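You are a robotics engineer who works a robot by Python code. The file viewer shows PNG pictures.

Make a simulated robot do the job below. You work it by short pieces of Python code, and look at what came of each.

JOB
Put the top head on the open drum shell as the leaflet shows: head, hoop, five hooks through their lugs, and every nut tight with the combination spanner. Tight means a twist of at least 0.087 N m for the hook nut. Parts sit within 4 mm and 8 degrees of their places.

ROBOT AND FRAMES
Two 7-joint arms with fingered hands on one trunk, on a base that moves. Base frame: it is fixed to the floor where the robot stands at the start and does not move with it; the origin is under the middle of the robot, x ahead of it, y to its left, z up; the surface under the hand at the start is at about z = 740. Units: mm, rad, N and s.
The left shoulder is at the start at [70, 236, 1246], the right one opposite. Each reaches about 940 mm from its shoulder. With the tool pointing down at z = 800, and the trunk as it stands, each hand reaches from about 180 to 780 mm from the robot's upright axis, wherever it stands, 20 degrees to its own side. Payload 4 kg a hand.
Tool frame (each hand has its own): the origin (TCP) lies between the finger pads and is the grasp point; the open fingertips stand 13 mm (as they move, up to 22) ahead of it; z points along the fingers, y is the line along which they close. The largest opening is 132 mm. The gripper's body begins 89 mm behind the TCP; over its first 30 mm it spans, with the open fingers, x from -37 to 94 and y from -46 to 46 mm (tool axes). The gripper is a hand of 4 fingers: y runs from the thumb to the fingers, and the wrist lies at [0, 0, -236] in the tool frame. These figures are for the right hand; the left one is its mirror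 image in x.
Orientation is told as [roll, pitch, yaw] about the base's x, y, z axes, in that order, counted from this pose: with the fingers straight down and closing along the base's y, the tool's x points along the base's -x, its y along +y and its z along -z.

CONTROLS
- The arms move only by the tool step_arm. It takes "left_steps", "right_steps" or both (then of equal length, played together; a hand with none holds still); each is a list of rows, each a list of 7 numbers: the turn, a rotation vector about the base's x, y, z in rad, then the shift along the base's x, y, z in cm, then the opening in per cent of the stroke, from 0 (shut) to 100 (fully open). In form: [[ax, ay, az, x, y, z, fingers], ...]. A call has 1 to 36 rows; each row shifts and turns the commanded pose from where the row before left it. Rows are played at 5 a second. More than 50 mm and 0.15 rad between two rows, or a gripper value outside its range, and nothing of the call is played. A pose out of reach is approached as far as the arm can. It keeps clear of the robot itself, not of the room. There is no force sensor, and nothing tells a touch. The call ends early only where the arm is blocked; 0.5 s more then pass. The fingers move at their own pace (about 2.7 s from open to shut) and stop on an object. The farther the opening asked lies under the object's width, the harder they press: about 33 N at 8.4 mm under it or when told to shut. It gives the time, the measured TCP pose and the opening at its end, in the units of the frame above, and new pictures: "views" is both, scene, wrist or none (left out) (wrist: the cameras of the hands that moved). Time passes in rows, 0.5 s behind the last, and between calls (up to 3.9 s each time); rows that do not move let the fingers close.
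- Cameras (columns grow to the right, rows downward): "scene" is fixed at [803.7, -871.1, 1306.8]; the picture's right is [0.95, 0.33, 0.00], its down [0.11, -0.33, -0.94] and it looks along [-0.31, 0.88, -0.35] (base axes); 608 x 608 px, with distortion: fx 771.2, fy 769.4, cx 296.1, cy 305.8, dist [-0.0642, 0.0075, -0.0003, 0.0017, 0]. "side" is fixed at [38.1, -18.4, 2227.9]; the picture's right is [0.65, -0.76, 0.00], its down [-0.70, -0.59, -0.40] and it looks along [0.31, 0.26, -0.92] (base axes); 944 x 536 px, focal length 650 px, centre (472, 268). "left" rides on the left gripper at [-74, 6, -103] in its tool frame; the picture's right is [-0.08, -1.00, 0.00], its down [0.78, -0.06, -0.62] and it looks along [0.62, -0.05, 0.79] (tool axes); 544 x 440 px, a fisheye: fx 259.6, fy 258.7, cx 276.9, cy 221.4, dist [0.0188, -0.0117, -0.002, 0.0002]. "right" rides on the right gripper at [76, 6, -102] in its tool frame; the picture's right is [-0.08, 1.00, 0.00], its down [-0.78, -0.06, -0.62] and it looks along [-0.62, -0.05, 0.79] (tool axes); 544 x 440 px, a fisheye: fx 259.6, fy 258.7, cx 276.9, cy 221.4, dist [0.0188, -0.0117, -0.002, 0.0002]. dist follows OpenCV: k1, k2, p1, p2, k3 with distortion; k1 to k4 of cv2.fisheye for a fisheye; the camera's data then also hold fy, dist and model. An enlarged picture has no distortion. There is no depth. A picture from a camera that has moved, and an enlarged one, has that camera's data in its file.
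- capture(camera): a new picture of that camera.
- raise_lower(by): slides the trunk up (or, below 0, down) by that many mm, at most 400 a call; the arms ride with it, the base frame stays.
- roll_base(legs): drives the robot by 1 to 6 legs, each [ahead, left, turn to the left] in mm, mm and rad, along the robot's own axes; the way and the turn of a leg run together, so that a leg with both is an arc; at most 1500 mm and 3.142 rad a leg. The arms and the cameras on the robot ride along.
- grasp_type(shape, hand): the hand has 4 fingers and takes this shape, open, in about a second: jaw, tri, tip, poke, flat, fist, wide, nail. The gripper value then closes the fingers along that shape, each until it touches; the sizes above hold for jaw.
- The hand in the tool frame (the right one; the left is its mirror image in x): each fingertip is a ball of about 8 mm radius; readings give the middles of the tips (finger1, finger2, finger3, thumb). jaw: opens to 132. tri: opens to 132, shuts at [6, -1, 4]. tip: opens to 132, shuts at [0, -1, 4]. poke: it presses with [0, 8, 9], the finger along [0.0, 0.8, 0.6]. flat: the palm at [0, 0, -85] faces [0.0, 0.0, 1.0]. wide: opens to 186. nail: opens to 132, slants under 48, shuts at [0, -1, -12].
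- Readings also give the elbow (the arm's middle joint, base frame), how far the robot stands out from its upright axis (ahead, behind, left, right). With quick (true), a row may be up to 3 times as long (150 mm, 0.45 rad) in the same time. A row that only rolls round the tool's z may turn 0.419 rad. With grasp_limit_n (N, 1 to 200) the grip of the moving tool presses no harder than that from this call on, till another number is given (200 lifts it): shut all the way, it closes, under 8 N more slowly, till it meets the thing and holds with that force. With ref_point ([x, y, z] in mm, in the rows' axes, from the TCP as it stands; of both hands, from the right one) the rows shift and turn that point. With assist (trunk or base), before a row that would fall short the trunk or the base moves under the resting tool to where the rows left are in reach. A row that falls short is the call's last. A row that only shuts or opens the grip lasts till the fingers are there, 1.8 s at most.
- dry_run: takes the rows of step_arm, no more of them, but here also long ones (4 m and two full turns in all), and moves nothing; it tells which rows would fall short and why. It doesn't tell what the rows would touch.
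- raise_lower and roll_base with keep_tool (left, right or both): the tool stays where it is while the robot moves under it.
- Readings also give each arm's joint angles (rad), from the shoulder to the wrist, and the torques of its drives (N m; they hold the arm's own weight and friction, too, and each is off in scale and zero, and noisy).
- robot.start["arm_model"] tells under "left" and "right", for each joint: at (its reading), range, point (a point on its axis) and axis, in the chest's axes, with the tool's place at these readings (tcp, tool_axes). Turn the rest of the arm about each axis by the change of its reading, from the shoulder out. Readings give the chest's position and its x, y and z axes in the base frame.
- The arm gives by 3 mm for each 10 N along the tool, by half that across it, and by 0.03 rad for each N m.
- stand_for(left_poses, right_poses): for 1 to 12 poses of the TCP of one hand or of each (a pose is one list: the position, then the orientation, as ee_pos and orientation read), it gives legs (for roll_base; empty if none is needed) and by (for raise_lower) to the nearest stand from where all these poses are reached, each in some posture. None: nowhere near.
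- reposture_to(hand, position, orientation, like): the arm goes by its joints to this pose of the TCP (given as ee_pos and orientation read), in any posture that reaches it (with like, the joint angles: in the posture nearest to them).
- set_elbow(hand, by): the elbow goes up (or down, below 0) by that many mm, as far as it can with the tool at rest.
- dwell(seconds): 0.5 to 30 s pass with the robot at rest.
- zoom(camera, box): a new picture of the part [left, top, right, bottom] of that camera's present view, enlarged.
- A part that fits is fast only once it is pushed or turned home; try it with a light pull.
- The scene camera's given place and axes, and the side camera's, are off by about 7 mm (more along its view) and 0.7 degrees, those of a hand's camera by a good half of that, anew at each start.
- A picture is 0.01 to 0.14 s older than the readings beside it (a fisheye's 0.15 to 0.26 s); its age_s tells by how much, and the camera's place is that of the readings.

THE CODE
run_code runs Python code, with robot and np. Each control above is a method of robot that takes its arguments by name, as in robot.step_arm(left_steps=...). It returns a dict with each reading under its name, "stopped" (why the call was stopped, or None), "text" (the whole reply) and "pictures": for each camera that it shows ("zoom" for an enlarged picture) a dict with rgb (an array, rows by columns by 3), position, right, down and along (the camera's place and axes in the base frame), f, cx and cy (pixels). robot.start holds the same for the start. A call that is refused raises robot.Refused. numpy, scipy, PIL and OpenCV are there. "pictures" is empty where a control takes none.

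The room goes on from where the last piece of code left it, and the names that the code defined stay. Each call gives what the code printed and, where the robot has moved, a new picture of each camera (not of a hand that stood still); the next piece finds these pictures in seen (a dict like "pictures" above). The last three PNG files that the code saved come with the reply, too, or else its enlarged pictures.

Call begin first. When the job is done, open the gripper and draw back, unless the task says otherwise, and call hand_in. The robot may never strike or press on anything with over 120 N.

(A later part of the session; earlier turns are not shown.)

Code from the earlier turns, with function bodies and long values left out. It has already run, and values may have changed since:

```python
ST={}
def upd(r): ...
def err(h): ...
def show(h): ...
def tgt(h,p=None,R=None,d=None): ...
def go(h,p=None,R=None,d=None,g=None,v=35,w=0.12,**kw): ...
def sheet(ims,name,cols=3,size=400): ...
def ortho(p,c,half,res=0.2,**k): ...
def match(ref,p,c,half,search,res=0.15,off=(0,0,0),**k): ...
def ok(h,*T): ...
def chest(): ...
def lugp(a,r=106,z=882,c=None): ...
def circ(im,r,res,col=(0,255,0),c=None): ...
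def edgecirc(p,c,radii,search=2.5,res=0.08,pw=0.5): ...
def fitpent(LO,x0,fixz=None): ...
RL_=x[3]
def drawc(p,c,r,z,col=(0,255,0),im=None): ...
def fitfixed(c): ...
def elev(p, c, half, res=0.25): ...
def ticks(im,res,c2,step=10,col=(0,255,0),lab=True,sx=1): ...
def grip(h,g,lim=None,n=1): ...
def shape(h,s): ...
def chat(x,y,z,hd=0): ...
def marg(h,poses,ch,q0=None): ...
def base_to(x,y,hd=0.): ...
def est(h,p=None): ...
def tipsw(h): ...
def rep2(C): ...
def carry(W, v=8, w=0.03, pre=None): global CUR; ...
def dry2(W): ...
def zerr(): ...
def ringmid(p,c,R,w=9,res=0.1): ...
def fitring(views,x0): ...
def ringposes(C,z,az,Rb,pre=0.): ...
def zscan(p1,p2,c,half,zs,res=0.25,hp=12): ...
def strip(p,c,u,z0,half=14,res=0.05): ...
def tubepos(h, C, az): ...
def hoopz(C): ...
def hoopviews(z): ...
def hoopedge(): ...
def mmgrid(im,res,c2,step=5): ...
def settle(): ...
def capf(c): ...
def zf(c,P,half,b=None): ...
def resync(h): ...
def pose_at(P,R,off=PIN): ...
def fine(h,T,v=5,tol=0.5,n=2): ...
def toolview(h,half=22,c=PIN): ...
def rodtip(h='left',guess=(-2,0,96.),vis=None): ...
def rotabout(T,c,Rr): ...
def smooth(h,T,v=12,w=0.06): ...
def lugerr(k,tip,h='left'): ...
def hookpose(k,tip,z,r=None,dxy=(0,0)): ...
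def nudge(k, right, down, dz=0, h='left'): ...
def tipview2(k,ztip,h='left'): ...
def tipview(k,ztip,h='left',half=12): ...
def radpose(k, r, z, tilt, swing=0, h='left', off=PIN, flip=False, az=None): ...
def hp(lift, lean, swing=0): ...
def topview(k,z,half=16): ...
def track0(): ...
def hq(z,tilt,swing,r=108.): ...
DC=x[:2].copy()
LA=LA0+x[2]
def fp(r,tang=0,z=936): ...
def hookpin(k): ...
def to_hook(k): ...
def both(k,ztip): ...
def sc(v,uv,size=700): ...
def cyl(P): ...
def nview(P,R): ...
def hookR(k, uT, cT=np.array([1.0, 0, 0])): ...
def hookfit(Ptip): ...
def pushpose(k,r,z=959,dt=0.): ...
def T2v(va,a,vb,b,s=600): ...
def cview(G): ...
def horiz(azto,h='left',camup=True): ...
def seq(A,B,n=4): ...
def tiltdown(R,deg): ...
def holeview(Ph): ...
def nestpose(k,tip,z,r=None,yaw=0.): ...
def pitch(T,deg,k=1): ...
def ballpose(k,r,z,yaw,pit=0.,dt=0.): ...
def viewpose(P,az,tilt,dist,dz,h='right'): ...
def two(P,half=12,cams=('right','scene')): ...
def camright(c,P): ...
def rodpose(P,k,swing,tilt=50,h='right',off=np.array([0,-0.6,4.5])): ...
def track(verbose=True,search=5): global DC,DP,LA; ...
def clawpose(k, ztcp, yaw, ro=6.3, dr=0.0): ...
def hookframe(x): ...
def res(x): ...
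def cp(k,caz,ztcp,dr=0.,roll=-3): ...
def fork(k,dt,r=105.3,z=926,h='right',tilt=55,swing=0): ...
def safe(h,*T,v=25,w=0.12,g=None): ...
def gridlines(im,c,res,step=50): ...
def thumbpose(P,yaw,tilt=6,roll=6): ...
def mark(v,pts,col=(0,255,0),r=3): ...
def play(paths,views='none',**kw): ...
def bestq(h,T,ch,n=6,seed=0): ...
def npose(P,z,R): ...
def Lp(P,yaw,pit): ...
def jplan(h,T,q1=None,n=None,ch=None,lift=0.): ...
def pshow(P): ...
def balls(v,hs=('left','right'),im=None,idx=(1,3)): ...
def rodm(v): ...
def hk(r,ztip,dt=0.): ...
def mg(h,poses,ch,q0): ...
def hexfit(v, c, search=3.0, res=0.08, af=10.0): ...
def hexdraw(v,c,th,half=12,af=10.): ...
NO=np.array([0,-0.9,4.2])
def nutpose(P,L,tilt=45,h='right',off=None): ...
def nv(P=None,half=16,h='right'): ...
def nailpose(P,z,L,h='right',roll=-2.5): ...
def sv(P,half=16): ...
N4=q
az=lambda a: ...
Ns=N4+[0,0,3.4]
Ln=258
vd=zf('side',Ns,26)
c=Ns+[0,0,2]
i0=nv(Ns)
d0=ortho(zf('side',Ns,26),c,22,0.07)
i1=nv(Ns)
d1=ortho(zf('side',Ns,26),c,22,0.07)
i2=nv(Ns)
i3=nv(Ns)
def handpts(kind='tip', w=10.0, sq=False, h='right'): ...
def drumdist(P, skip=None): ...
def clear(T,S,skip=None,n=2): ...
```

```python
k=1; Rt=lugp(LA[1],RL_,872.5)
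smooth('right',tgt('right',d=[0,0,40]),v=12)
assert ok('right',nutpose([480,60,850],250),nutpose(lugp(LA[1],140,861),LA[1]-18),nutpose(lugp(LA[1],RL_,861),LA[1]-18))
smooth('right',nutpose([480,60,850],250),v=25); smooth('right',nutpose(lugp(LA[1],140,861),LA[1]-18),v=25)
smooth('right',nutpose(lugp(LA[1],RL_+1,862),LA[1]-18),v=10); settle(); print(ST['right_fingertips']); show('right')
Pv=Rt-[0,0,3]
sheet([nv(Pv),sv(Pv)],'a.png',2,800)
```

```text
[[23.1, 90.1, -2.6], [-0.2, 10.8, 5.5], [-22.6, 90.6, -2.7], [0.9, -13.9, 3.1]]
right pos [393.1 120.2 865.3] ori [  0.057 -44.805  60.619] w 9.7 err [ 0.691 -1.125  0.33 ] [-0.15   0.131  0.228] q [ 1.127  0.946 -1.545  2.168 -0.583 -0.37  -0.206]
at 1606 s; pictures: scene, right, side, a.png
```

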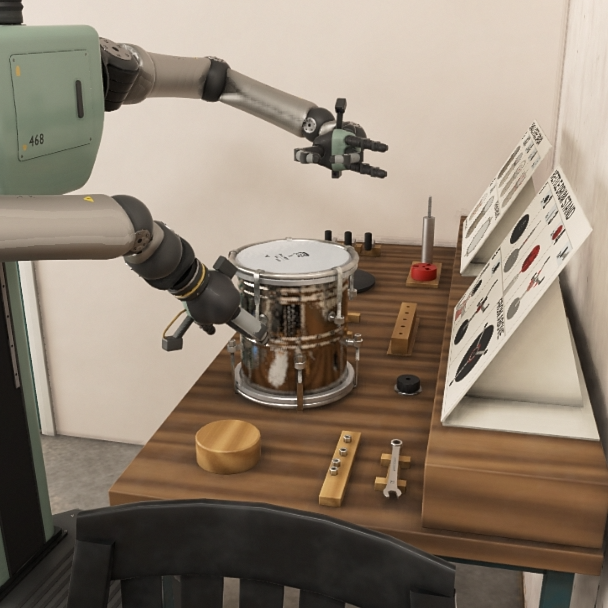

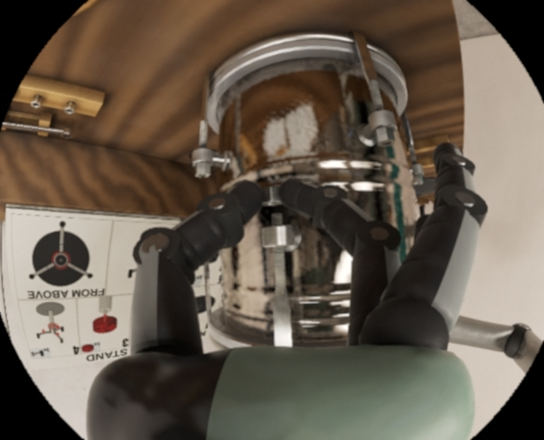

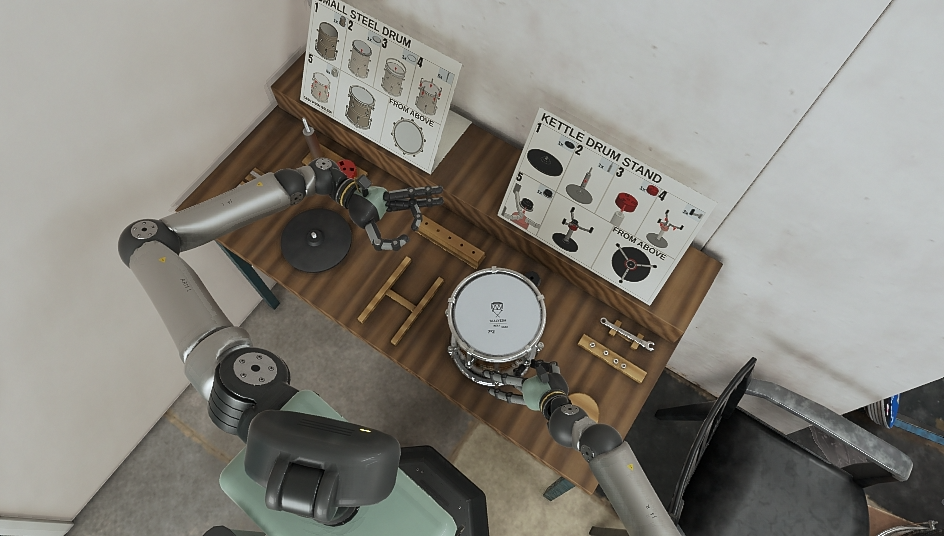

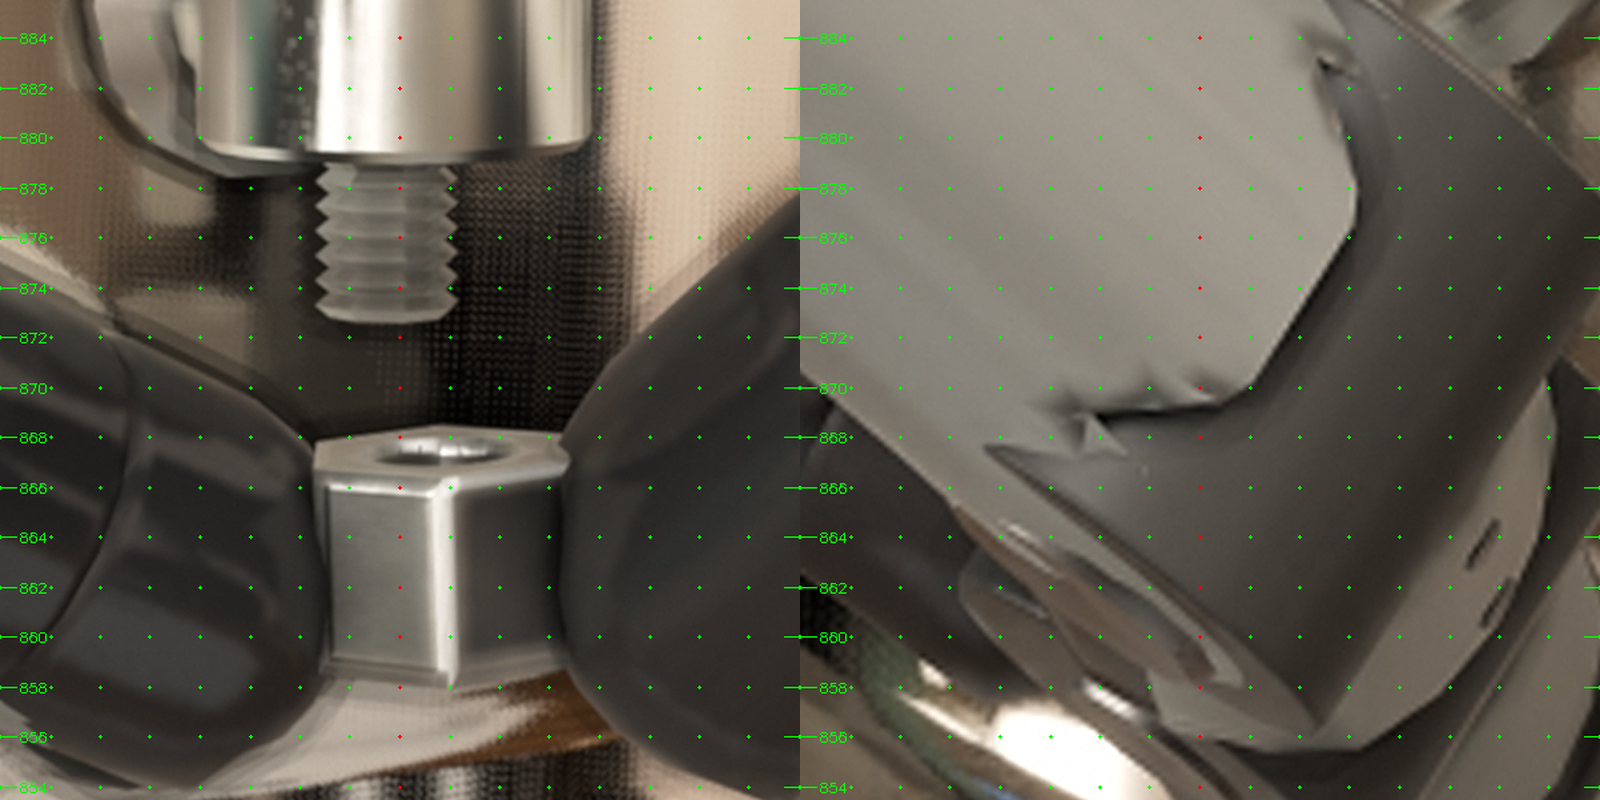

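```python
t,R=est('right'); cr=camright('right',Pv); cf=np.cross([0,0,1.],cr)
Pn_=Pv+1.65*cr; Pn_[2]=867.5; Pn_=Pn_+cf*((t+R@NO-Pn_)@cf)
NT=R.T@(Pn_-t); print('nut top in tool',NT, 'up',R.T@[0,0,1])
def np_(P,s,k=1,tilt=45): return nutpose(P,LA[k]+s,tilt,off=NT)
Pc=Rt+(-0.5)*cr; Pc[2]=870.0
ims=[]
for s in (-18,18):
    go('right',*np_(Pc,s),v=3,w=0.08); settle(); ims.append(nv(Pv)); t,R=est('right'); print(s,t+R@NT-Pc,camright('right',Pv))
sheet(ims,'a.png',2,800)
```

```text
nut top in tool [-3.708 -0.65   0.483] up [-0.705  0.001 -0.71 ]
-18 [ 0.181 -2.074  0.1  ] [ 0.844 -0.537  0.   ]
18 [0.917 0.351 0.388] [0.998 0.062 0.   ]
at 1610 s; pictures: scene, right, side, a.png
```

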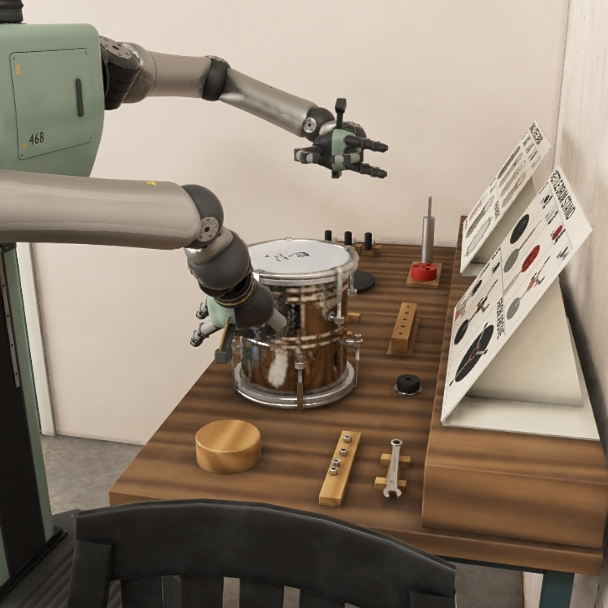

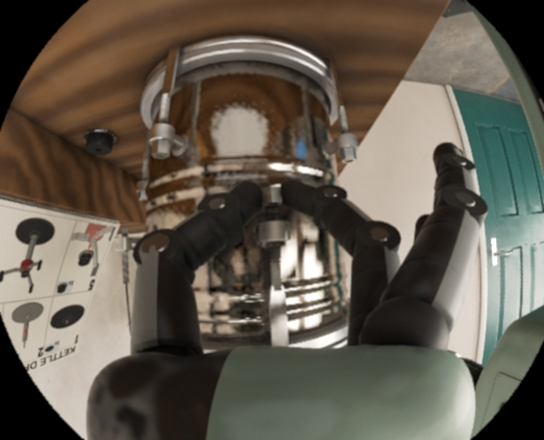

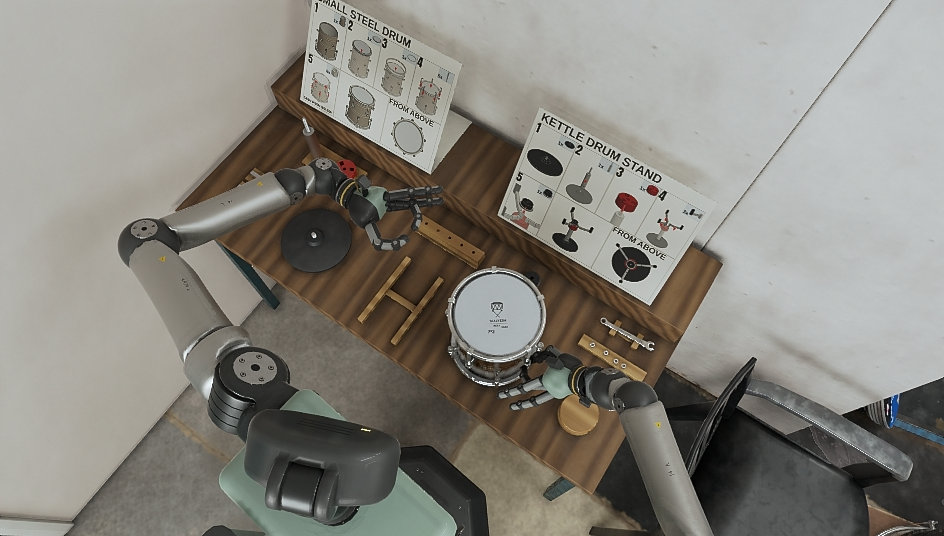

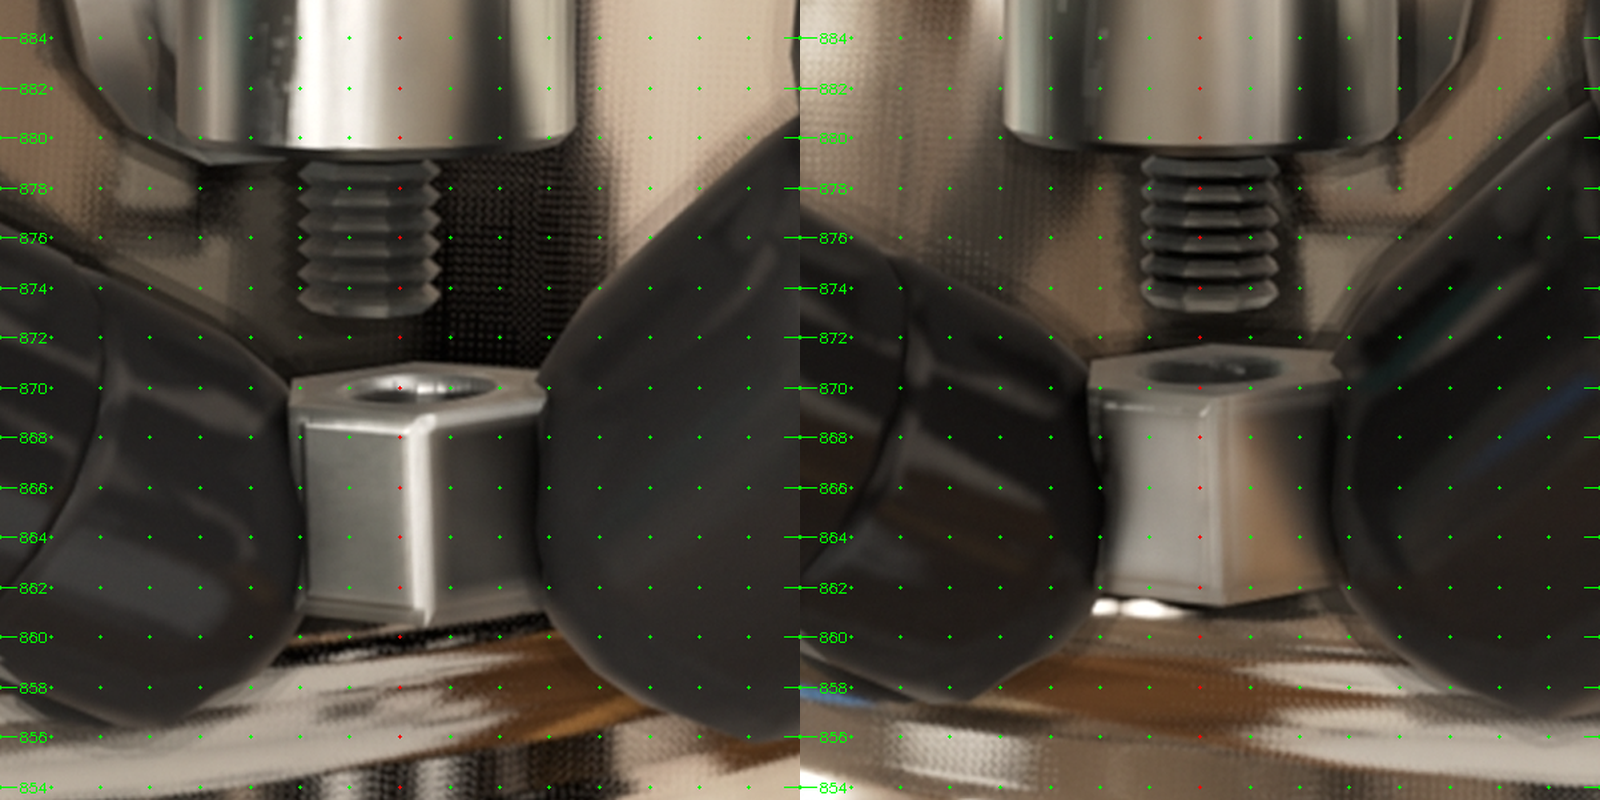

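```python
Pc=Pc+[-0.25,2.8,0]
ims=[]
for s in (18,0,-18,0,18,-18):
    go('right',*np_(Pc,s),v=3,w=0.08); settle(); ims.append(nv(Pv,12)); t,R=est('right'); print(s,(t+R@NT-Pc).round(2),err('right')[1].round(2))
sheet(ims,'a.png',3,600)
```

```text
18 [ 0.52  0.27 -0.13] [-0.28  0.25  0.34]
0 [ 0.63 -0.81  1.13] [0.03 0.24 0.31]
-18 [ 0.44 -0.46  0.07] [-0.27  0.15 -0.04]
0 [0.94 0.95 1.13] [ 0.05  0.36 -0.03]
18 [0.58 0.13 0.5 ] [-0.18  0.35  0.36]
-18 [0.97 0.77 1.09] [-0.09  0.    0.2 ]
at 1620 s; pictures: scene, right, side, a.png
```

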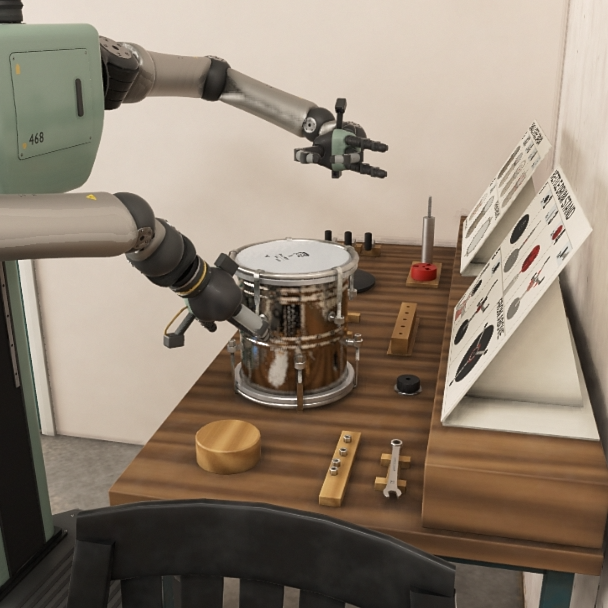

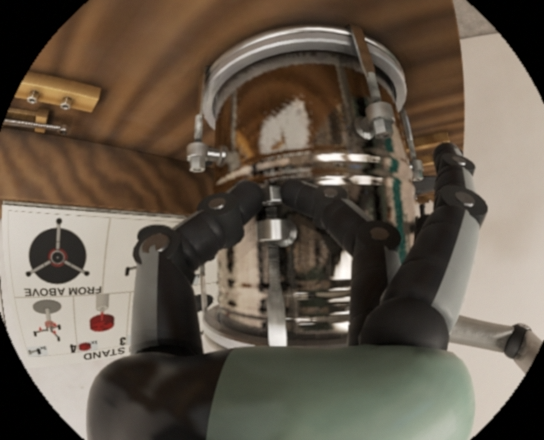

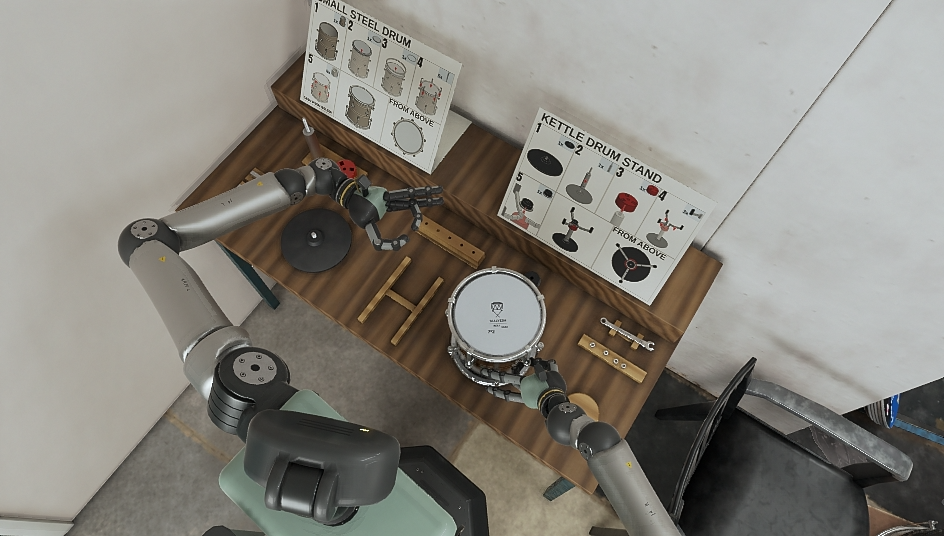

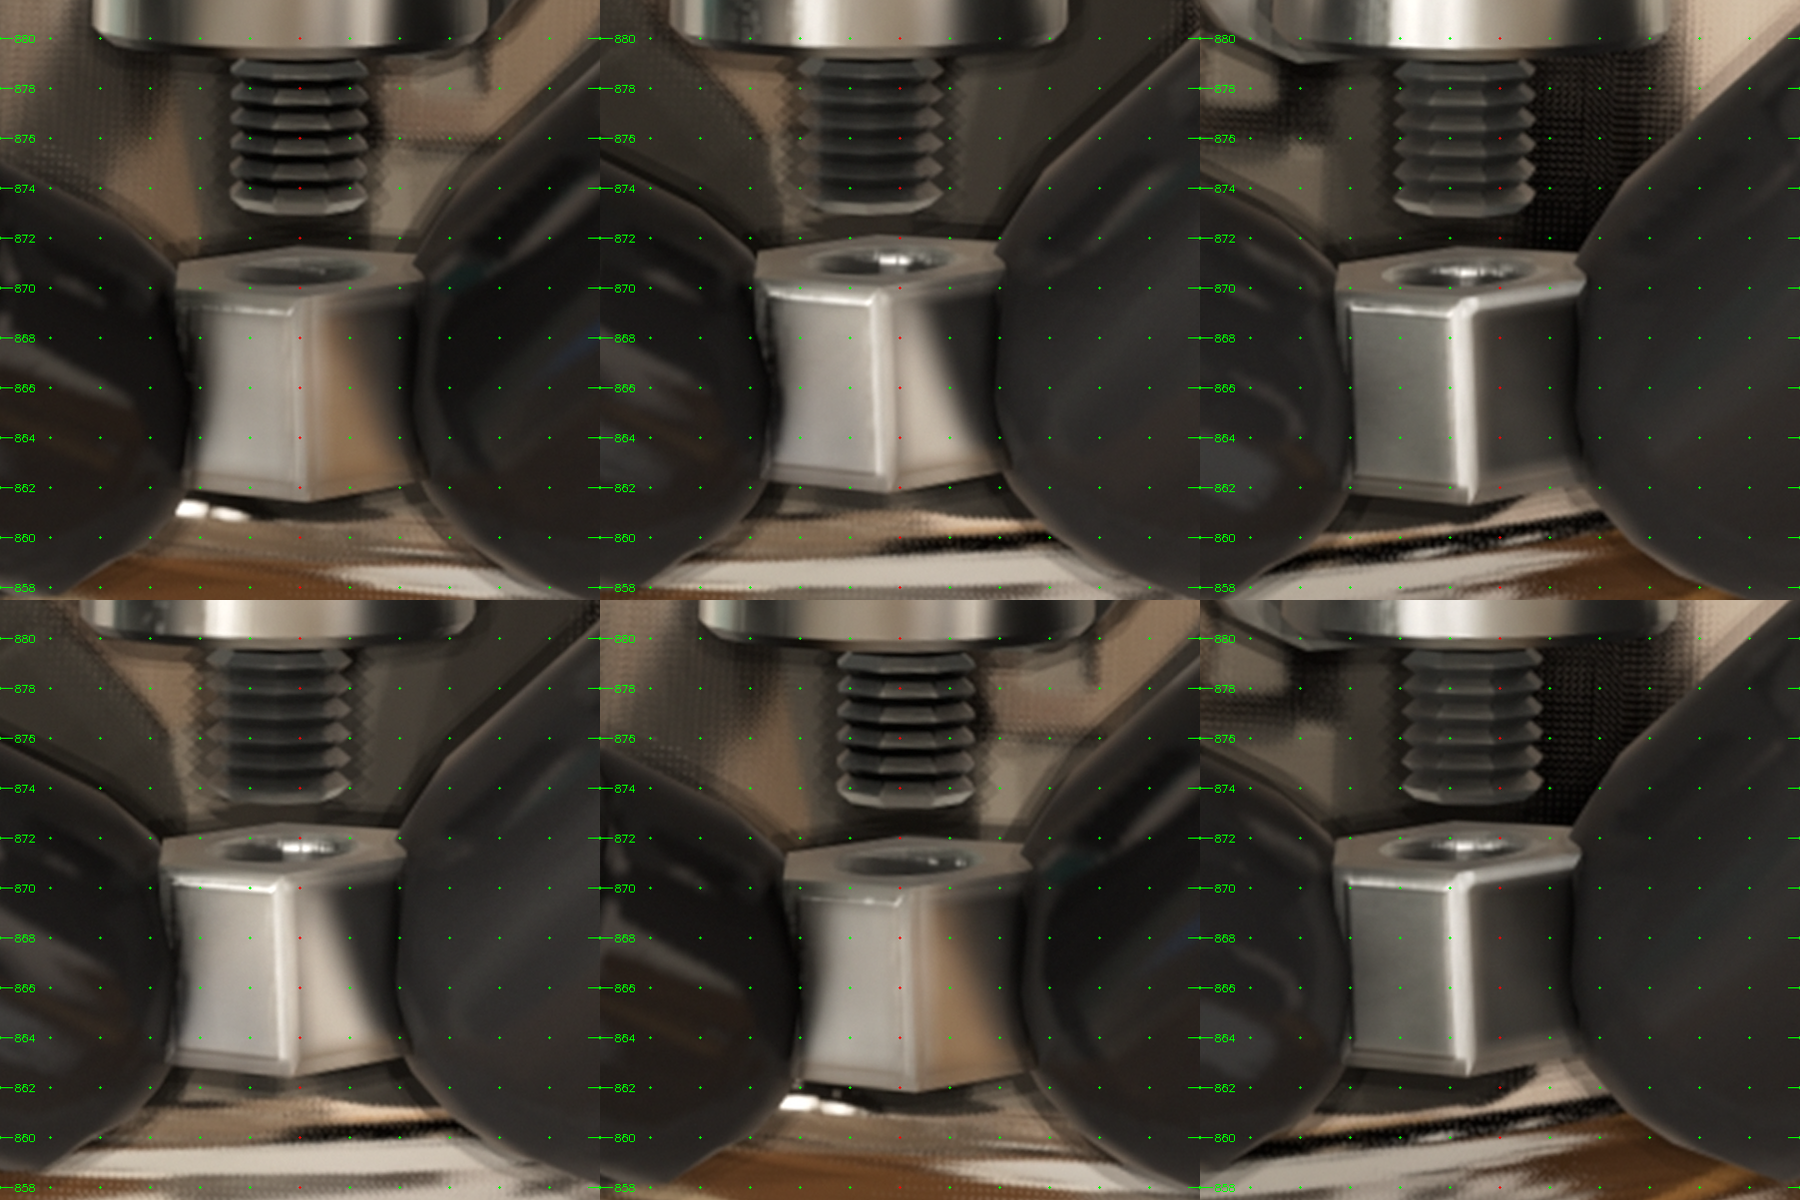

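```python
Pc=Pc+[0.1,-0.6,0]
def hookv(k=1): return zf('scene',lugp(LA[k],104,962),22)
H0=hookv()
def hookd(k=1,ref=None):
    v=hookv(k); c=lugp(LA[k],104,964); cr=camright('scene',c)
    q,s=match(H0 if ref is None else ref,v,c,(6,4),6,res=0.1,ex=cr,ey=(0,0,-1)); return round(float((q-c)@cr),2),round(float((q-c)[2]),2),round(s,2)
ims=[]; ims2=[]
for dz in (1.6,2.6,3.6):
    go('right',*np_(Pc+[0,0,dz],-18),v=1); settle(); ims.append(nv(Pv+[0,0,3],12)); print(dz,hookd(),ST['right_fingertips'][1],ST['right_fingertips'][3]); ims2.append(sv(lugp(LA[1],104,962),12))
sheet(ims+ims2,'a.png',3,600)
```

```text
1.6 (0.0, 0.01, 1.0) [-0.2, 10.8, 5.5] [0.9, -13.9, 3.1]
2.6 (0.0, 0.02, 1.0) [-0.2, 10.8, 5.5] [0.9, -13.9, 3.1]
3.6 (-1.18, 0.27, 0.98) [1.1, 9.7, 5.2] [-0.4, -12.6, 3.3]
at 1623 s; pictures: scene, side, a.png
```

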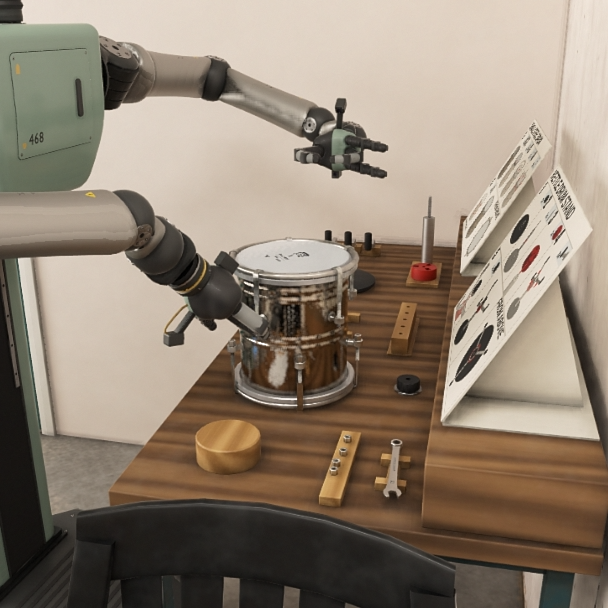

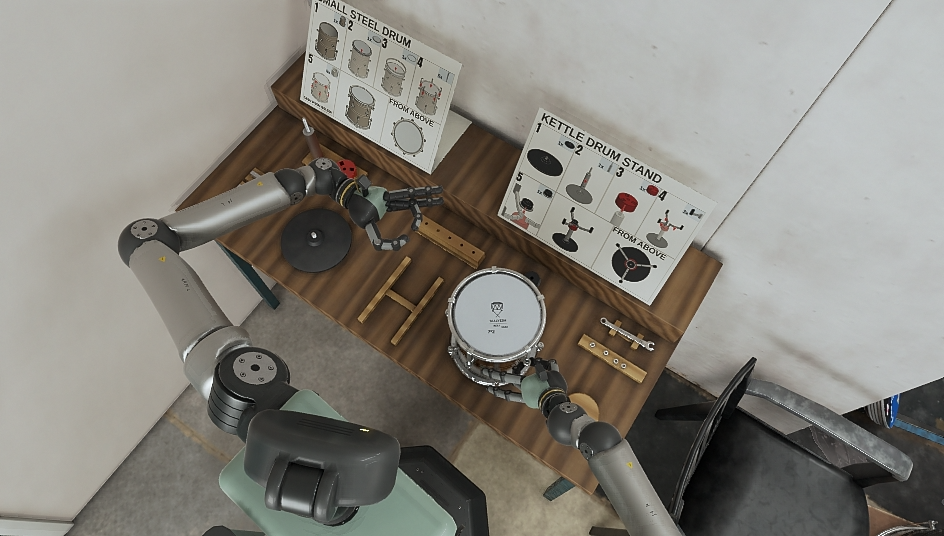

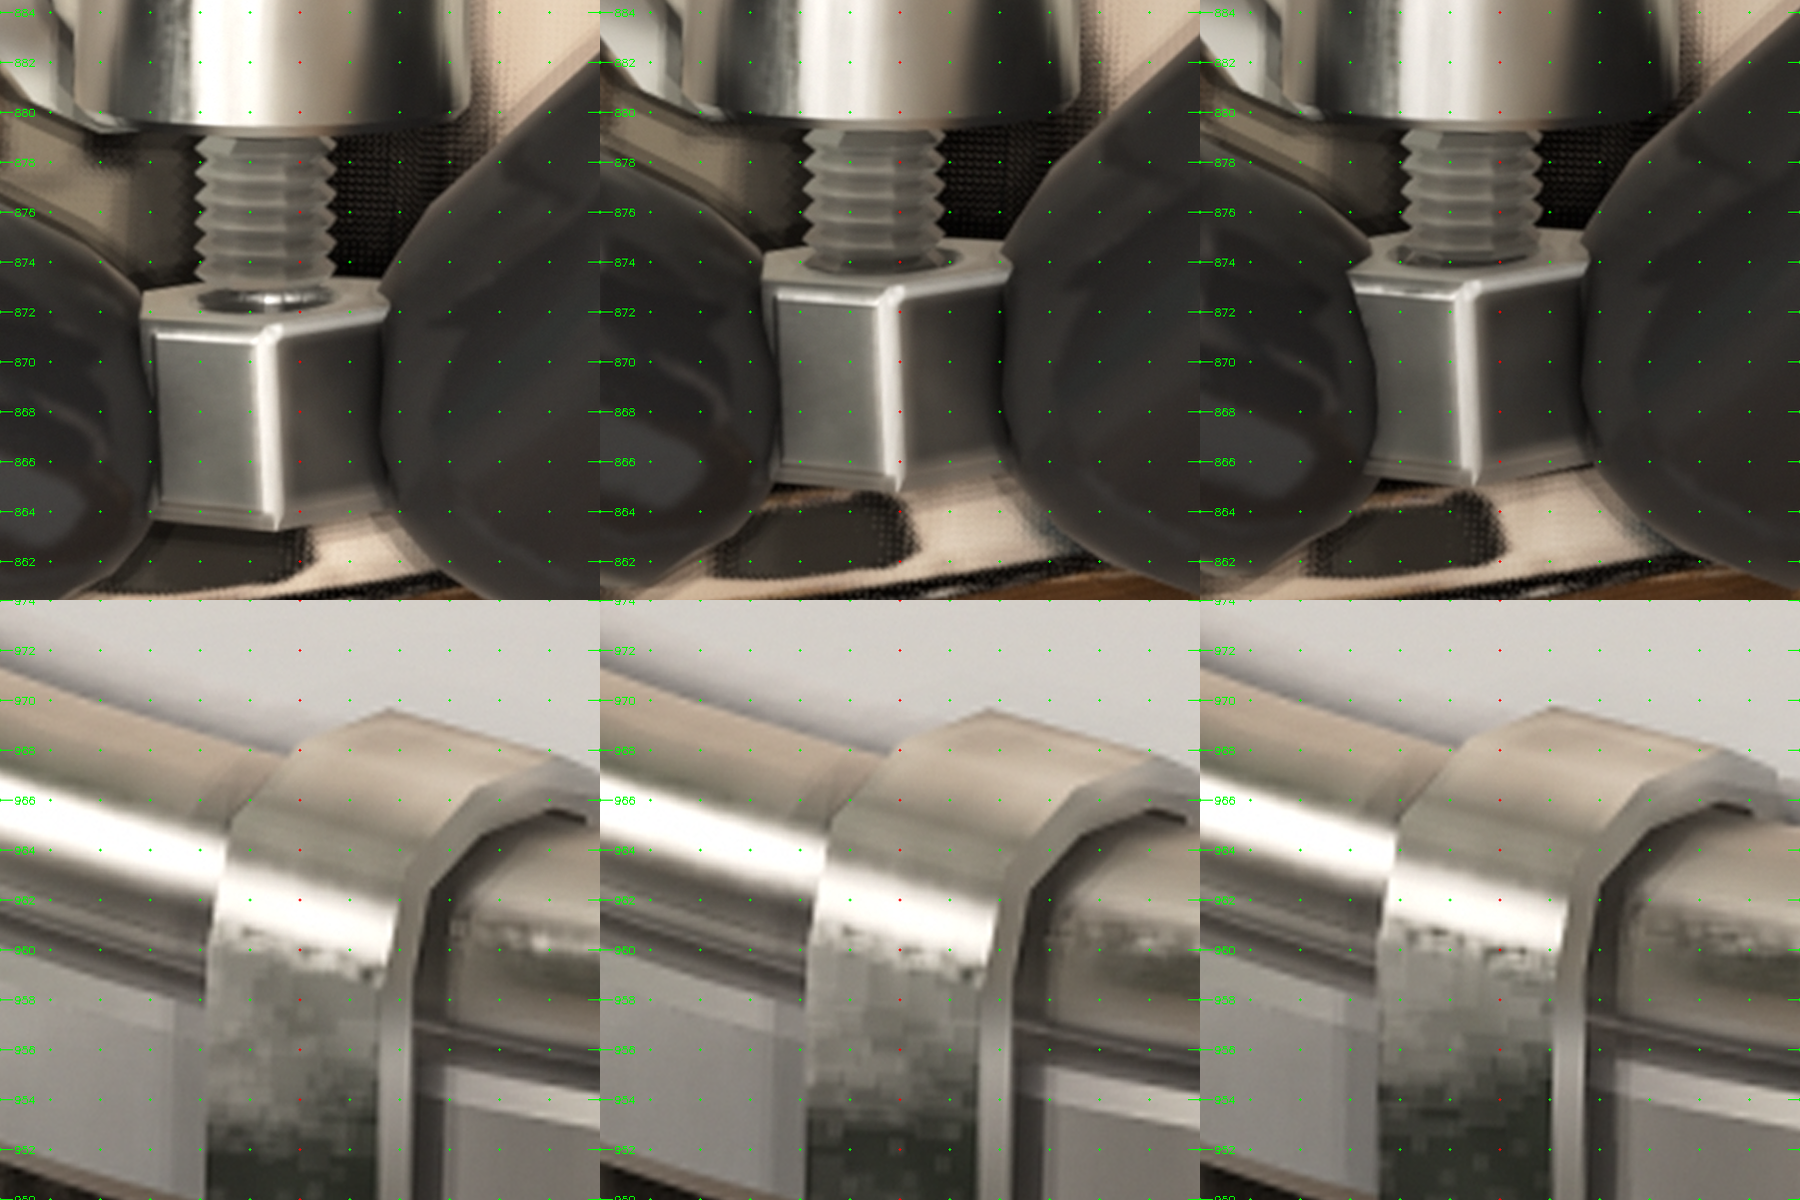

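```python
ims=[]
go('right',*np_(Pc+[0,0,3.2],4),v=2,w=0.06); settle(); ims.append(nv(Pv+[0,0,3],12)); print(hookd(),ST['right_fingertips'][1],ST['right_fingertips'][3])
go('right',*np_(Pc+[0,0,3.2],24),v=2,w=0.06); settle(); ims.append(nv(Pv+[0,0,3],12)); print(ST['right_fingertips'][1],ST['right_fingertips'][3])
go('right',*np_(Pc+[0,0,1.2],24),v=1); settle(); ims.append(nv(Pv+[0,0,3],12)); print(ST['right_fingertips'][1],ST['right_fingertips'][3])
ims.append(topview(1,965))
sheet(ims,'a.png',2,700); track()
```

```text
(-1.21, 0.06, 0.91) [1.1, 9.7, 5.2] [-0.4, -12.6, 3.3]
[1.1, 9.7, 5.2] [-0.4, -12.6, 3.3]
[1.1, 9.7, 5.2] [-0.4, -12.6, 3.3]
drum [416.267 228.983   0.506] change [0.012 0.005 0.023] res 0.04 [0.79, 0.72, 0.89]
at 1629 s; pictures: scene, right, side, a.png
```

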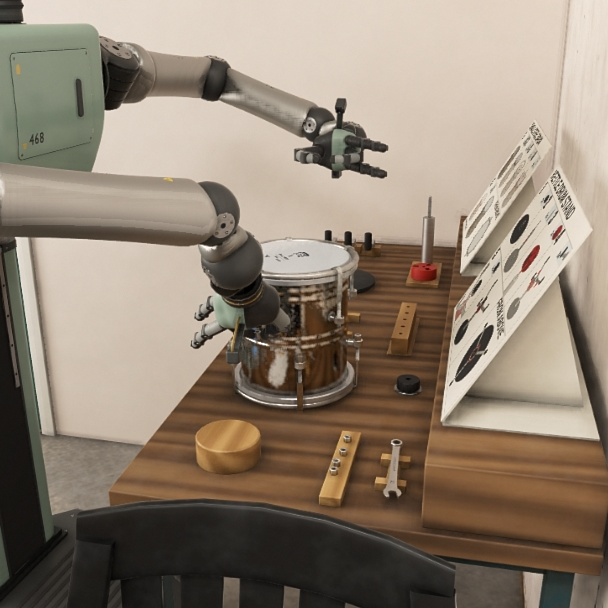

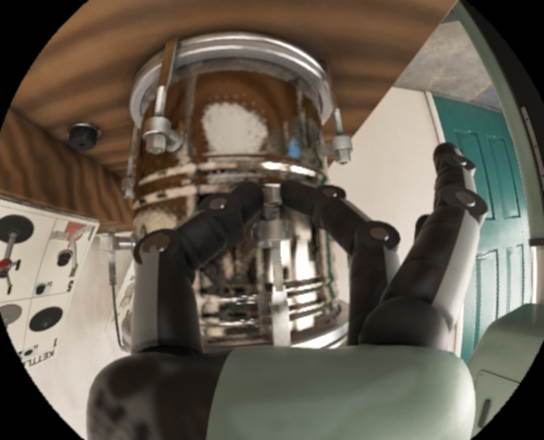

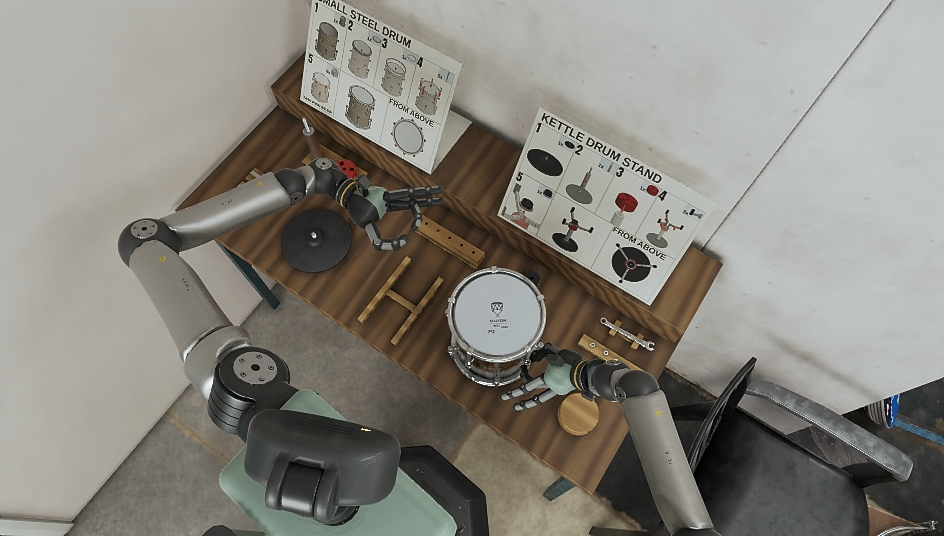

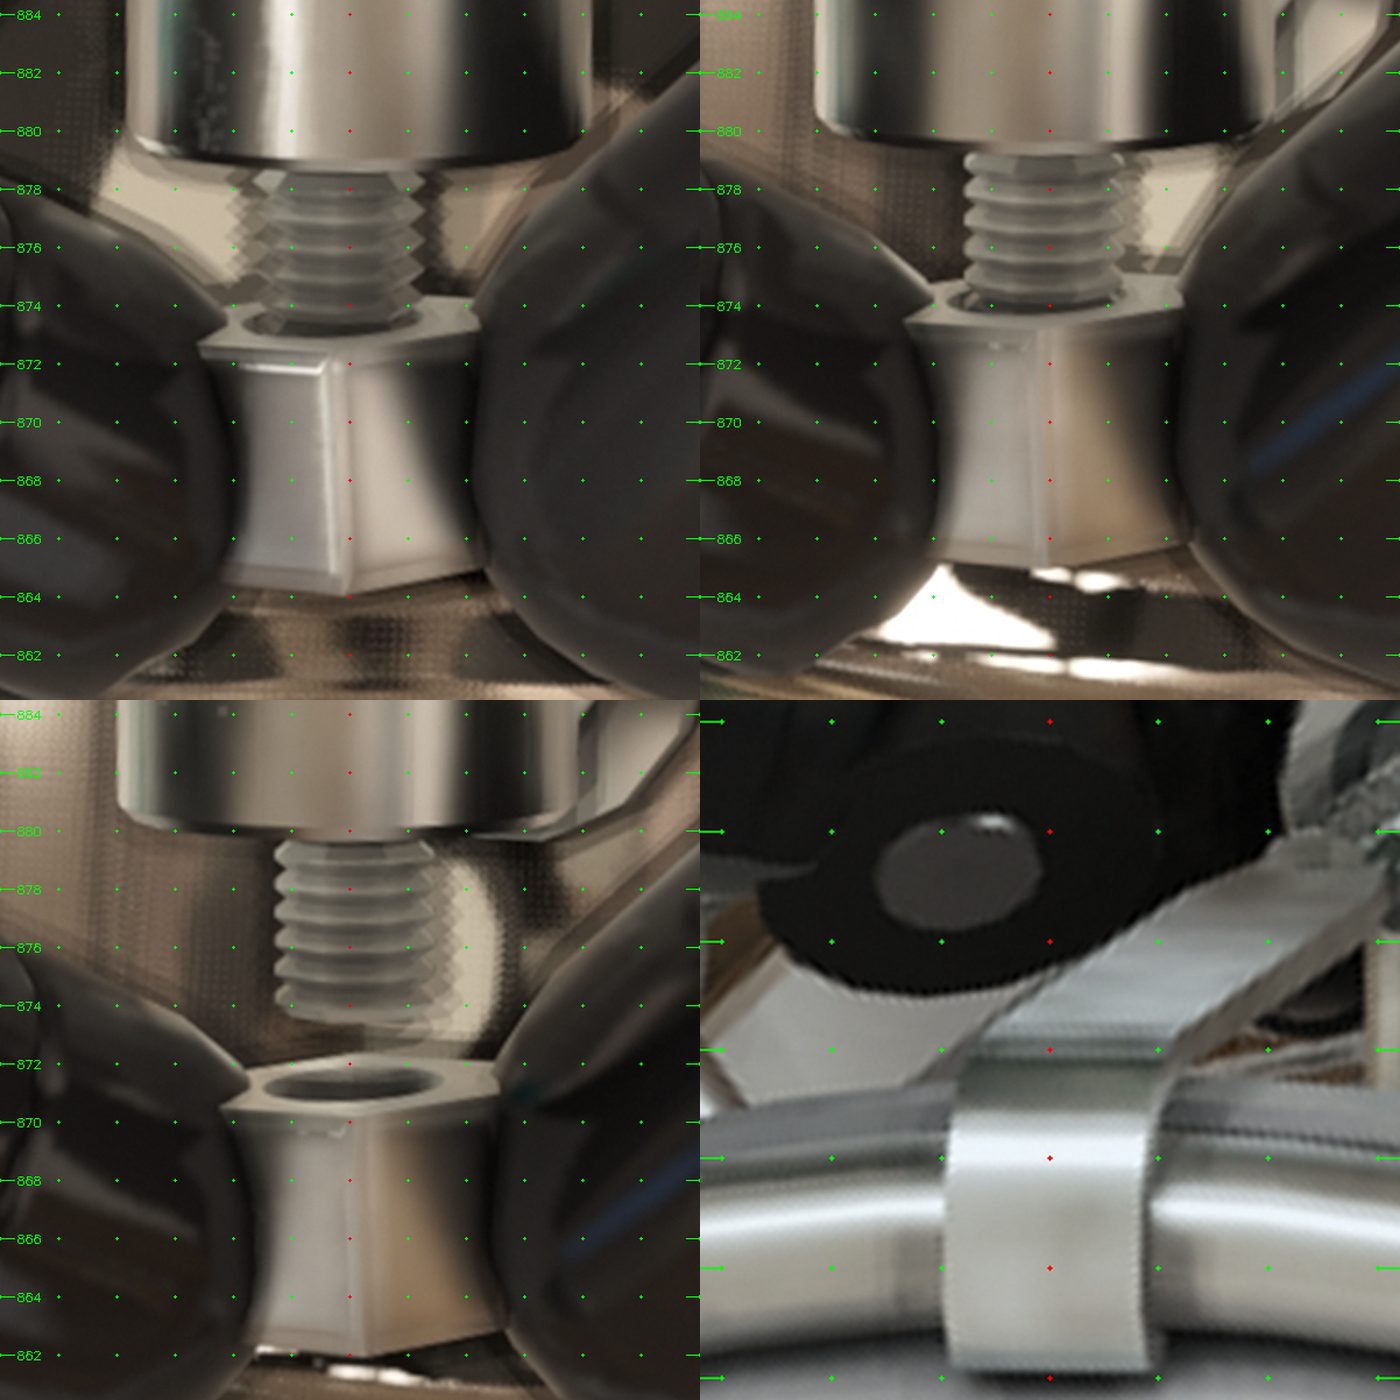

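```python
H0=hookv()
go('right',*np_(Pc+[0,0,1.0],-18),v=2,w=0.08); H0=hookv()
ims=[nv(Pv+[0,0,3],12)]
for dz in (2.8,3.8,4.8,5.8):
    go('right',*np_(Pc+[0,0,dz],-18),v=1); settle(); ims.append(nv(Pv+[0,0,3],12)); t,R=est('right'); print(dz,hookd(),ST['right_fingertips'][1],ST['right_fingertips'][3],(t+R@NT-Pc).round(1))
ims.append(sv(lugp(LA[1],104,962),12))
sheet(ims,'a.png',3,600)
```

```text
2.8 (0.02, 0.07, 0.99) [1.1, 9.7, 5.2] [-0.4, -12.6, 3.3] [0.6 0.4 2.2]
3.8 (3.35, -0.27, 0.9) [1.1, 9.7, 5.2] [-0.4, -12.6, 3.3] [ 0.3 -0.   3.4]
4.8 (-0.18, 0.03, 0.95) [1.1, 9.7, 5.2] [-0.4, -12.6, 3.3] [0.8 0.  5.7]
5.8 (-0.14, 0.08, 0.96) [1.1, 9.7, 5.2] [-0.4, -12.6, 3.3] [0.8 0.2 5.9]
at 1640 s; pictures: scene, right, side, a.png
```

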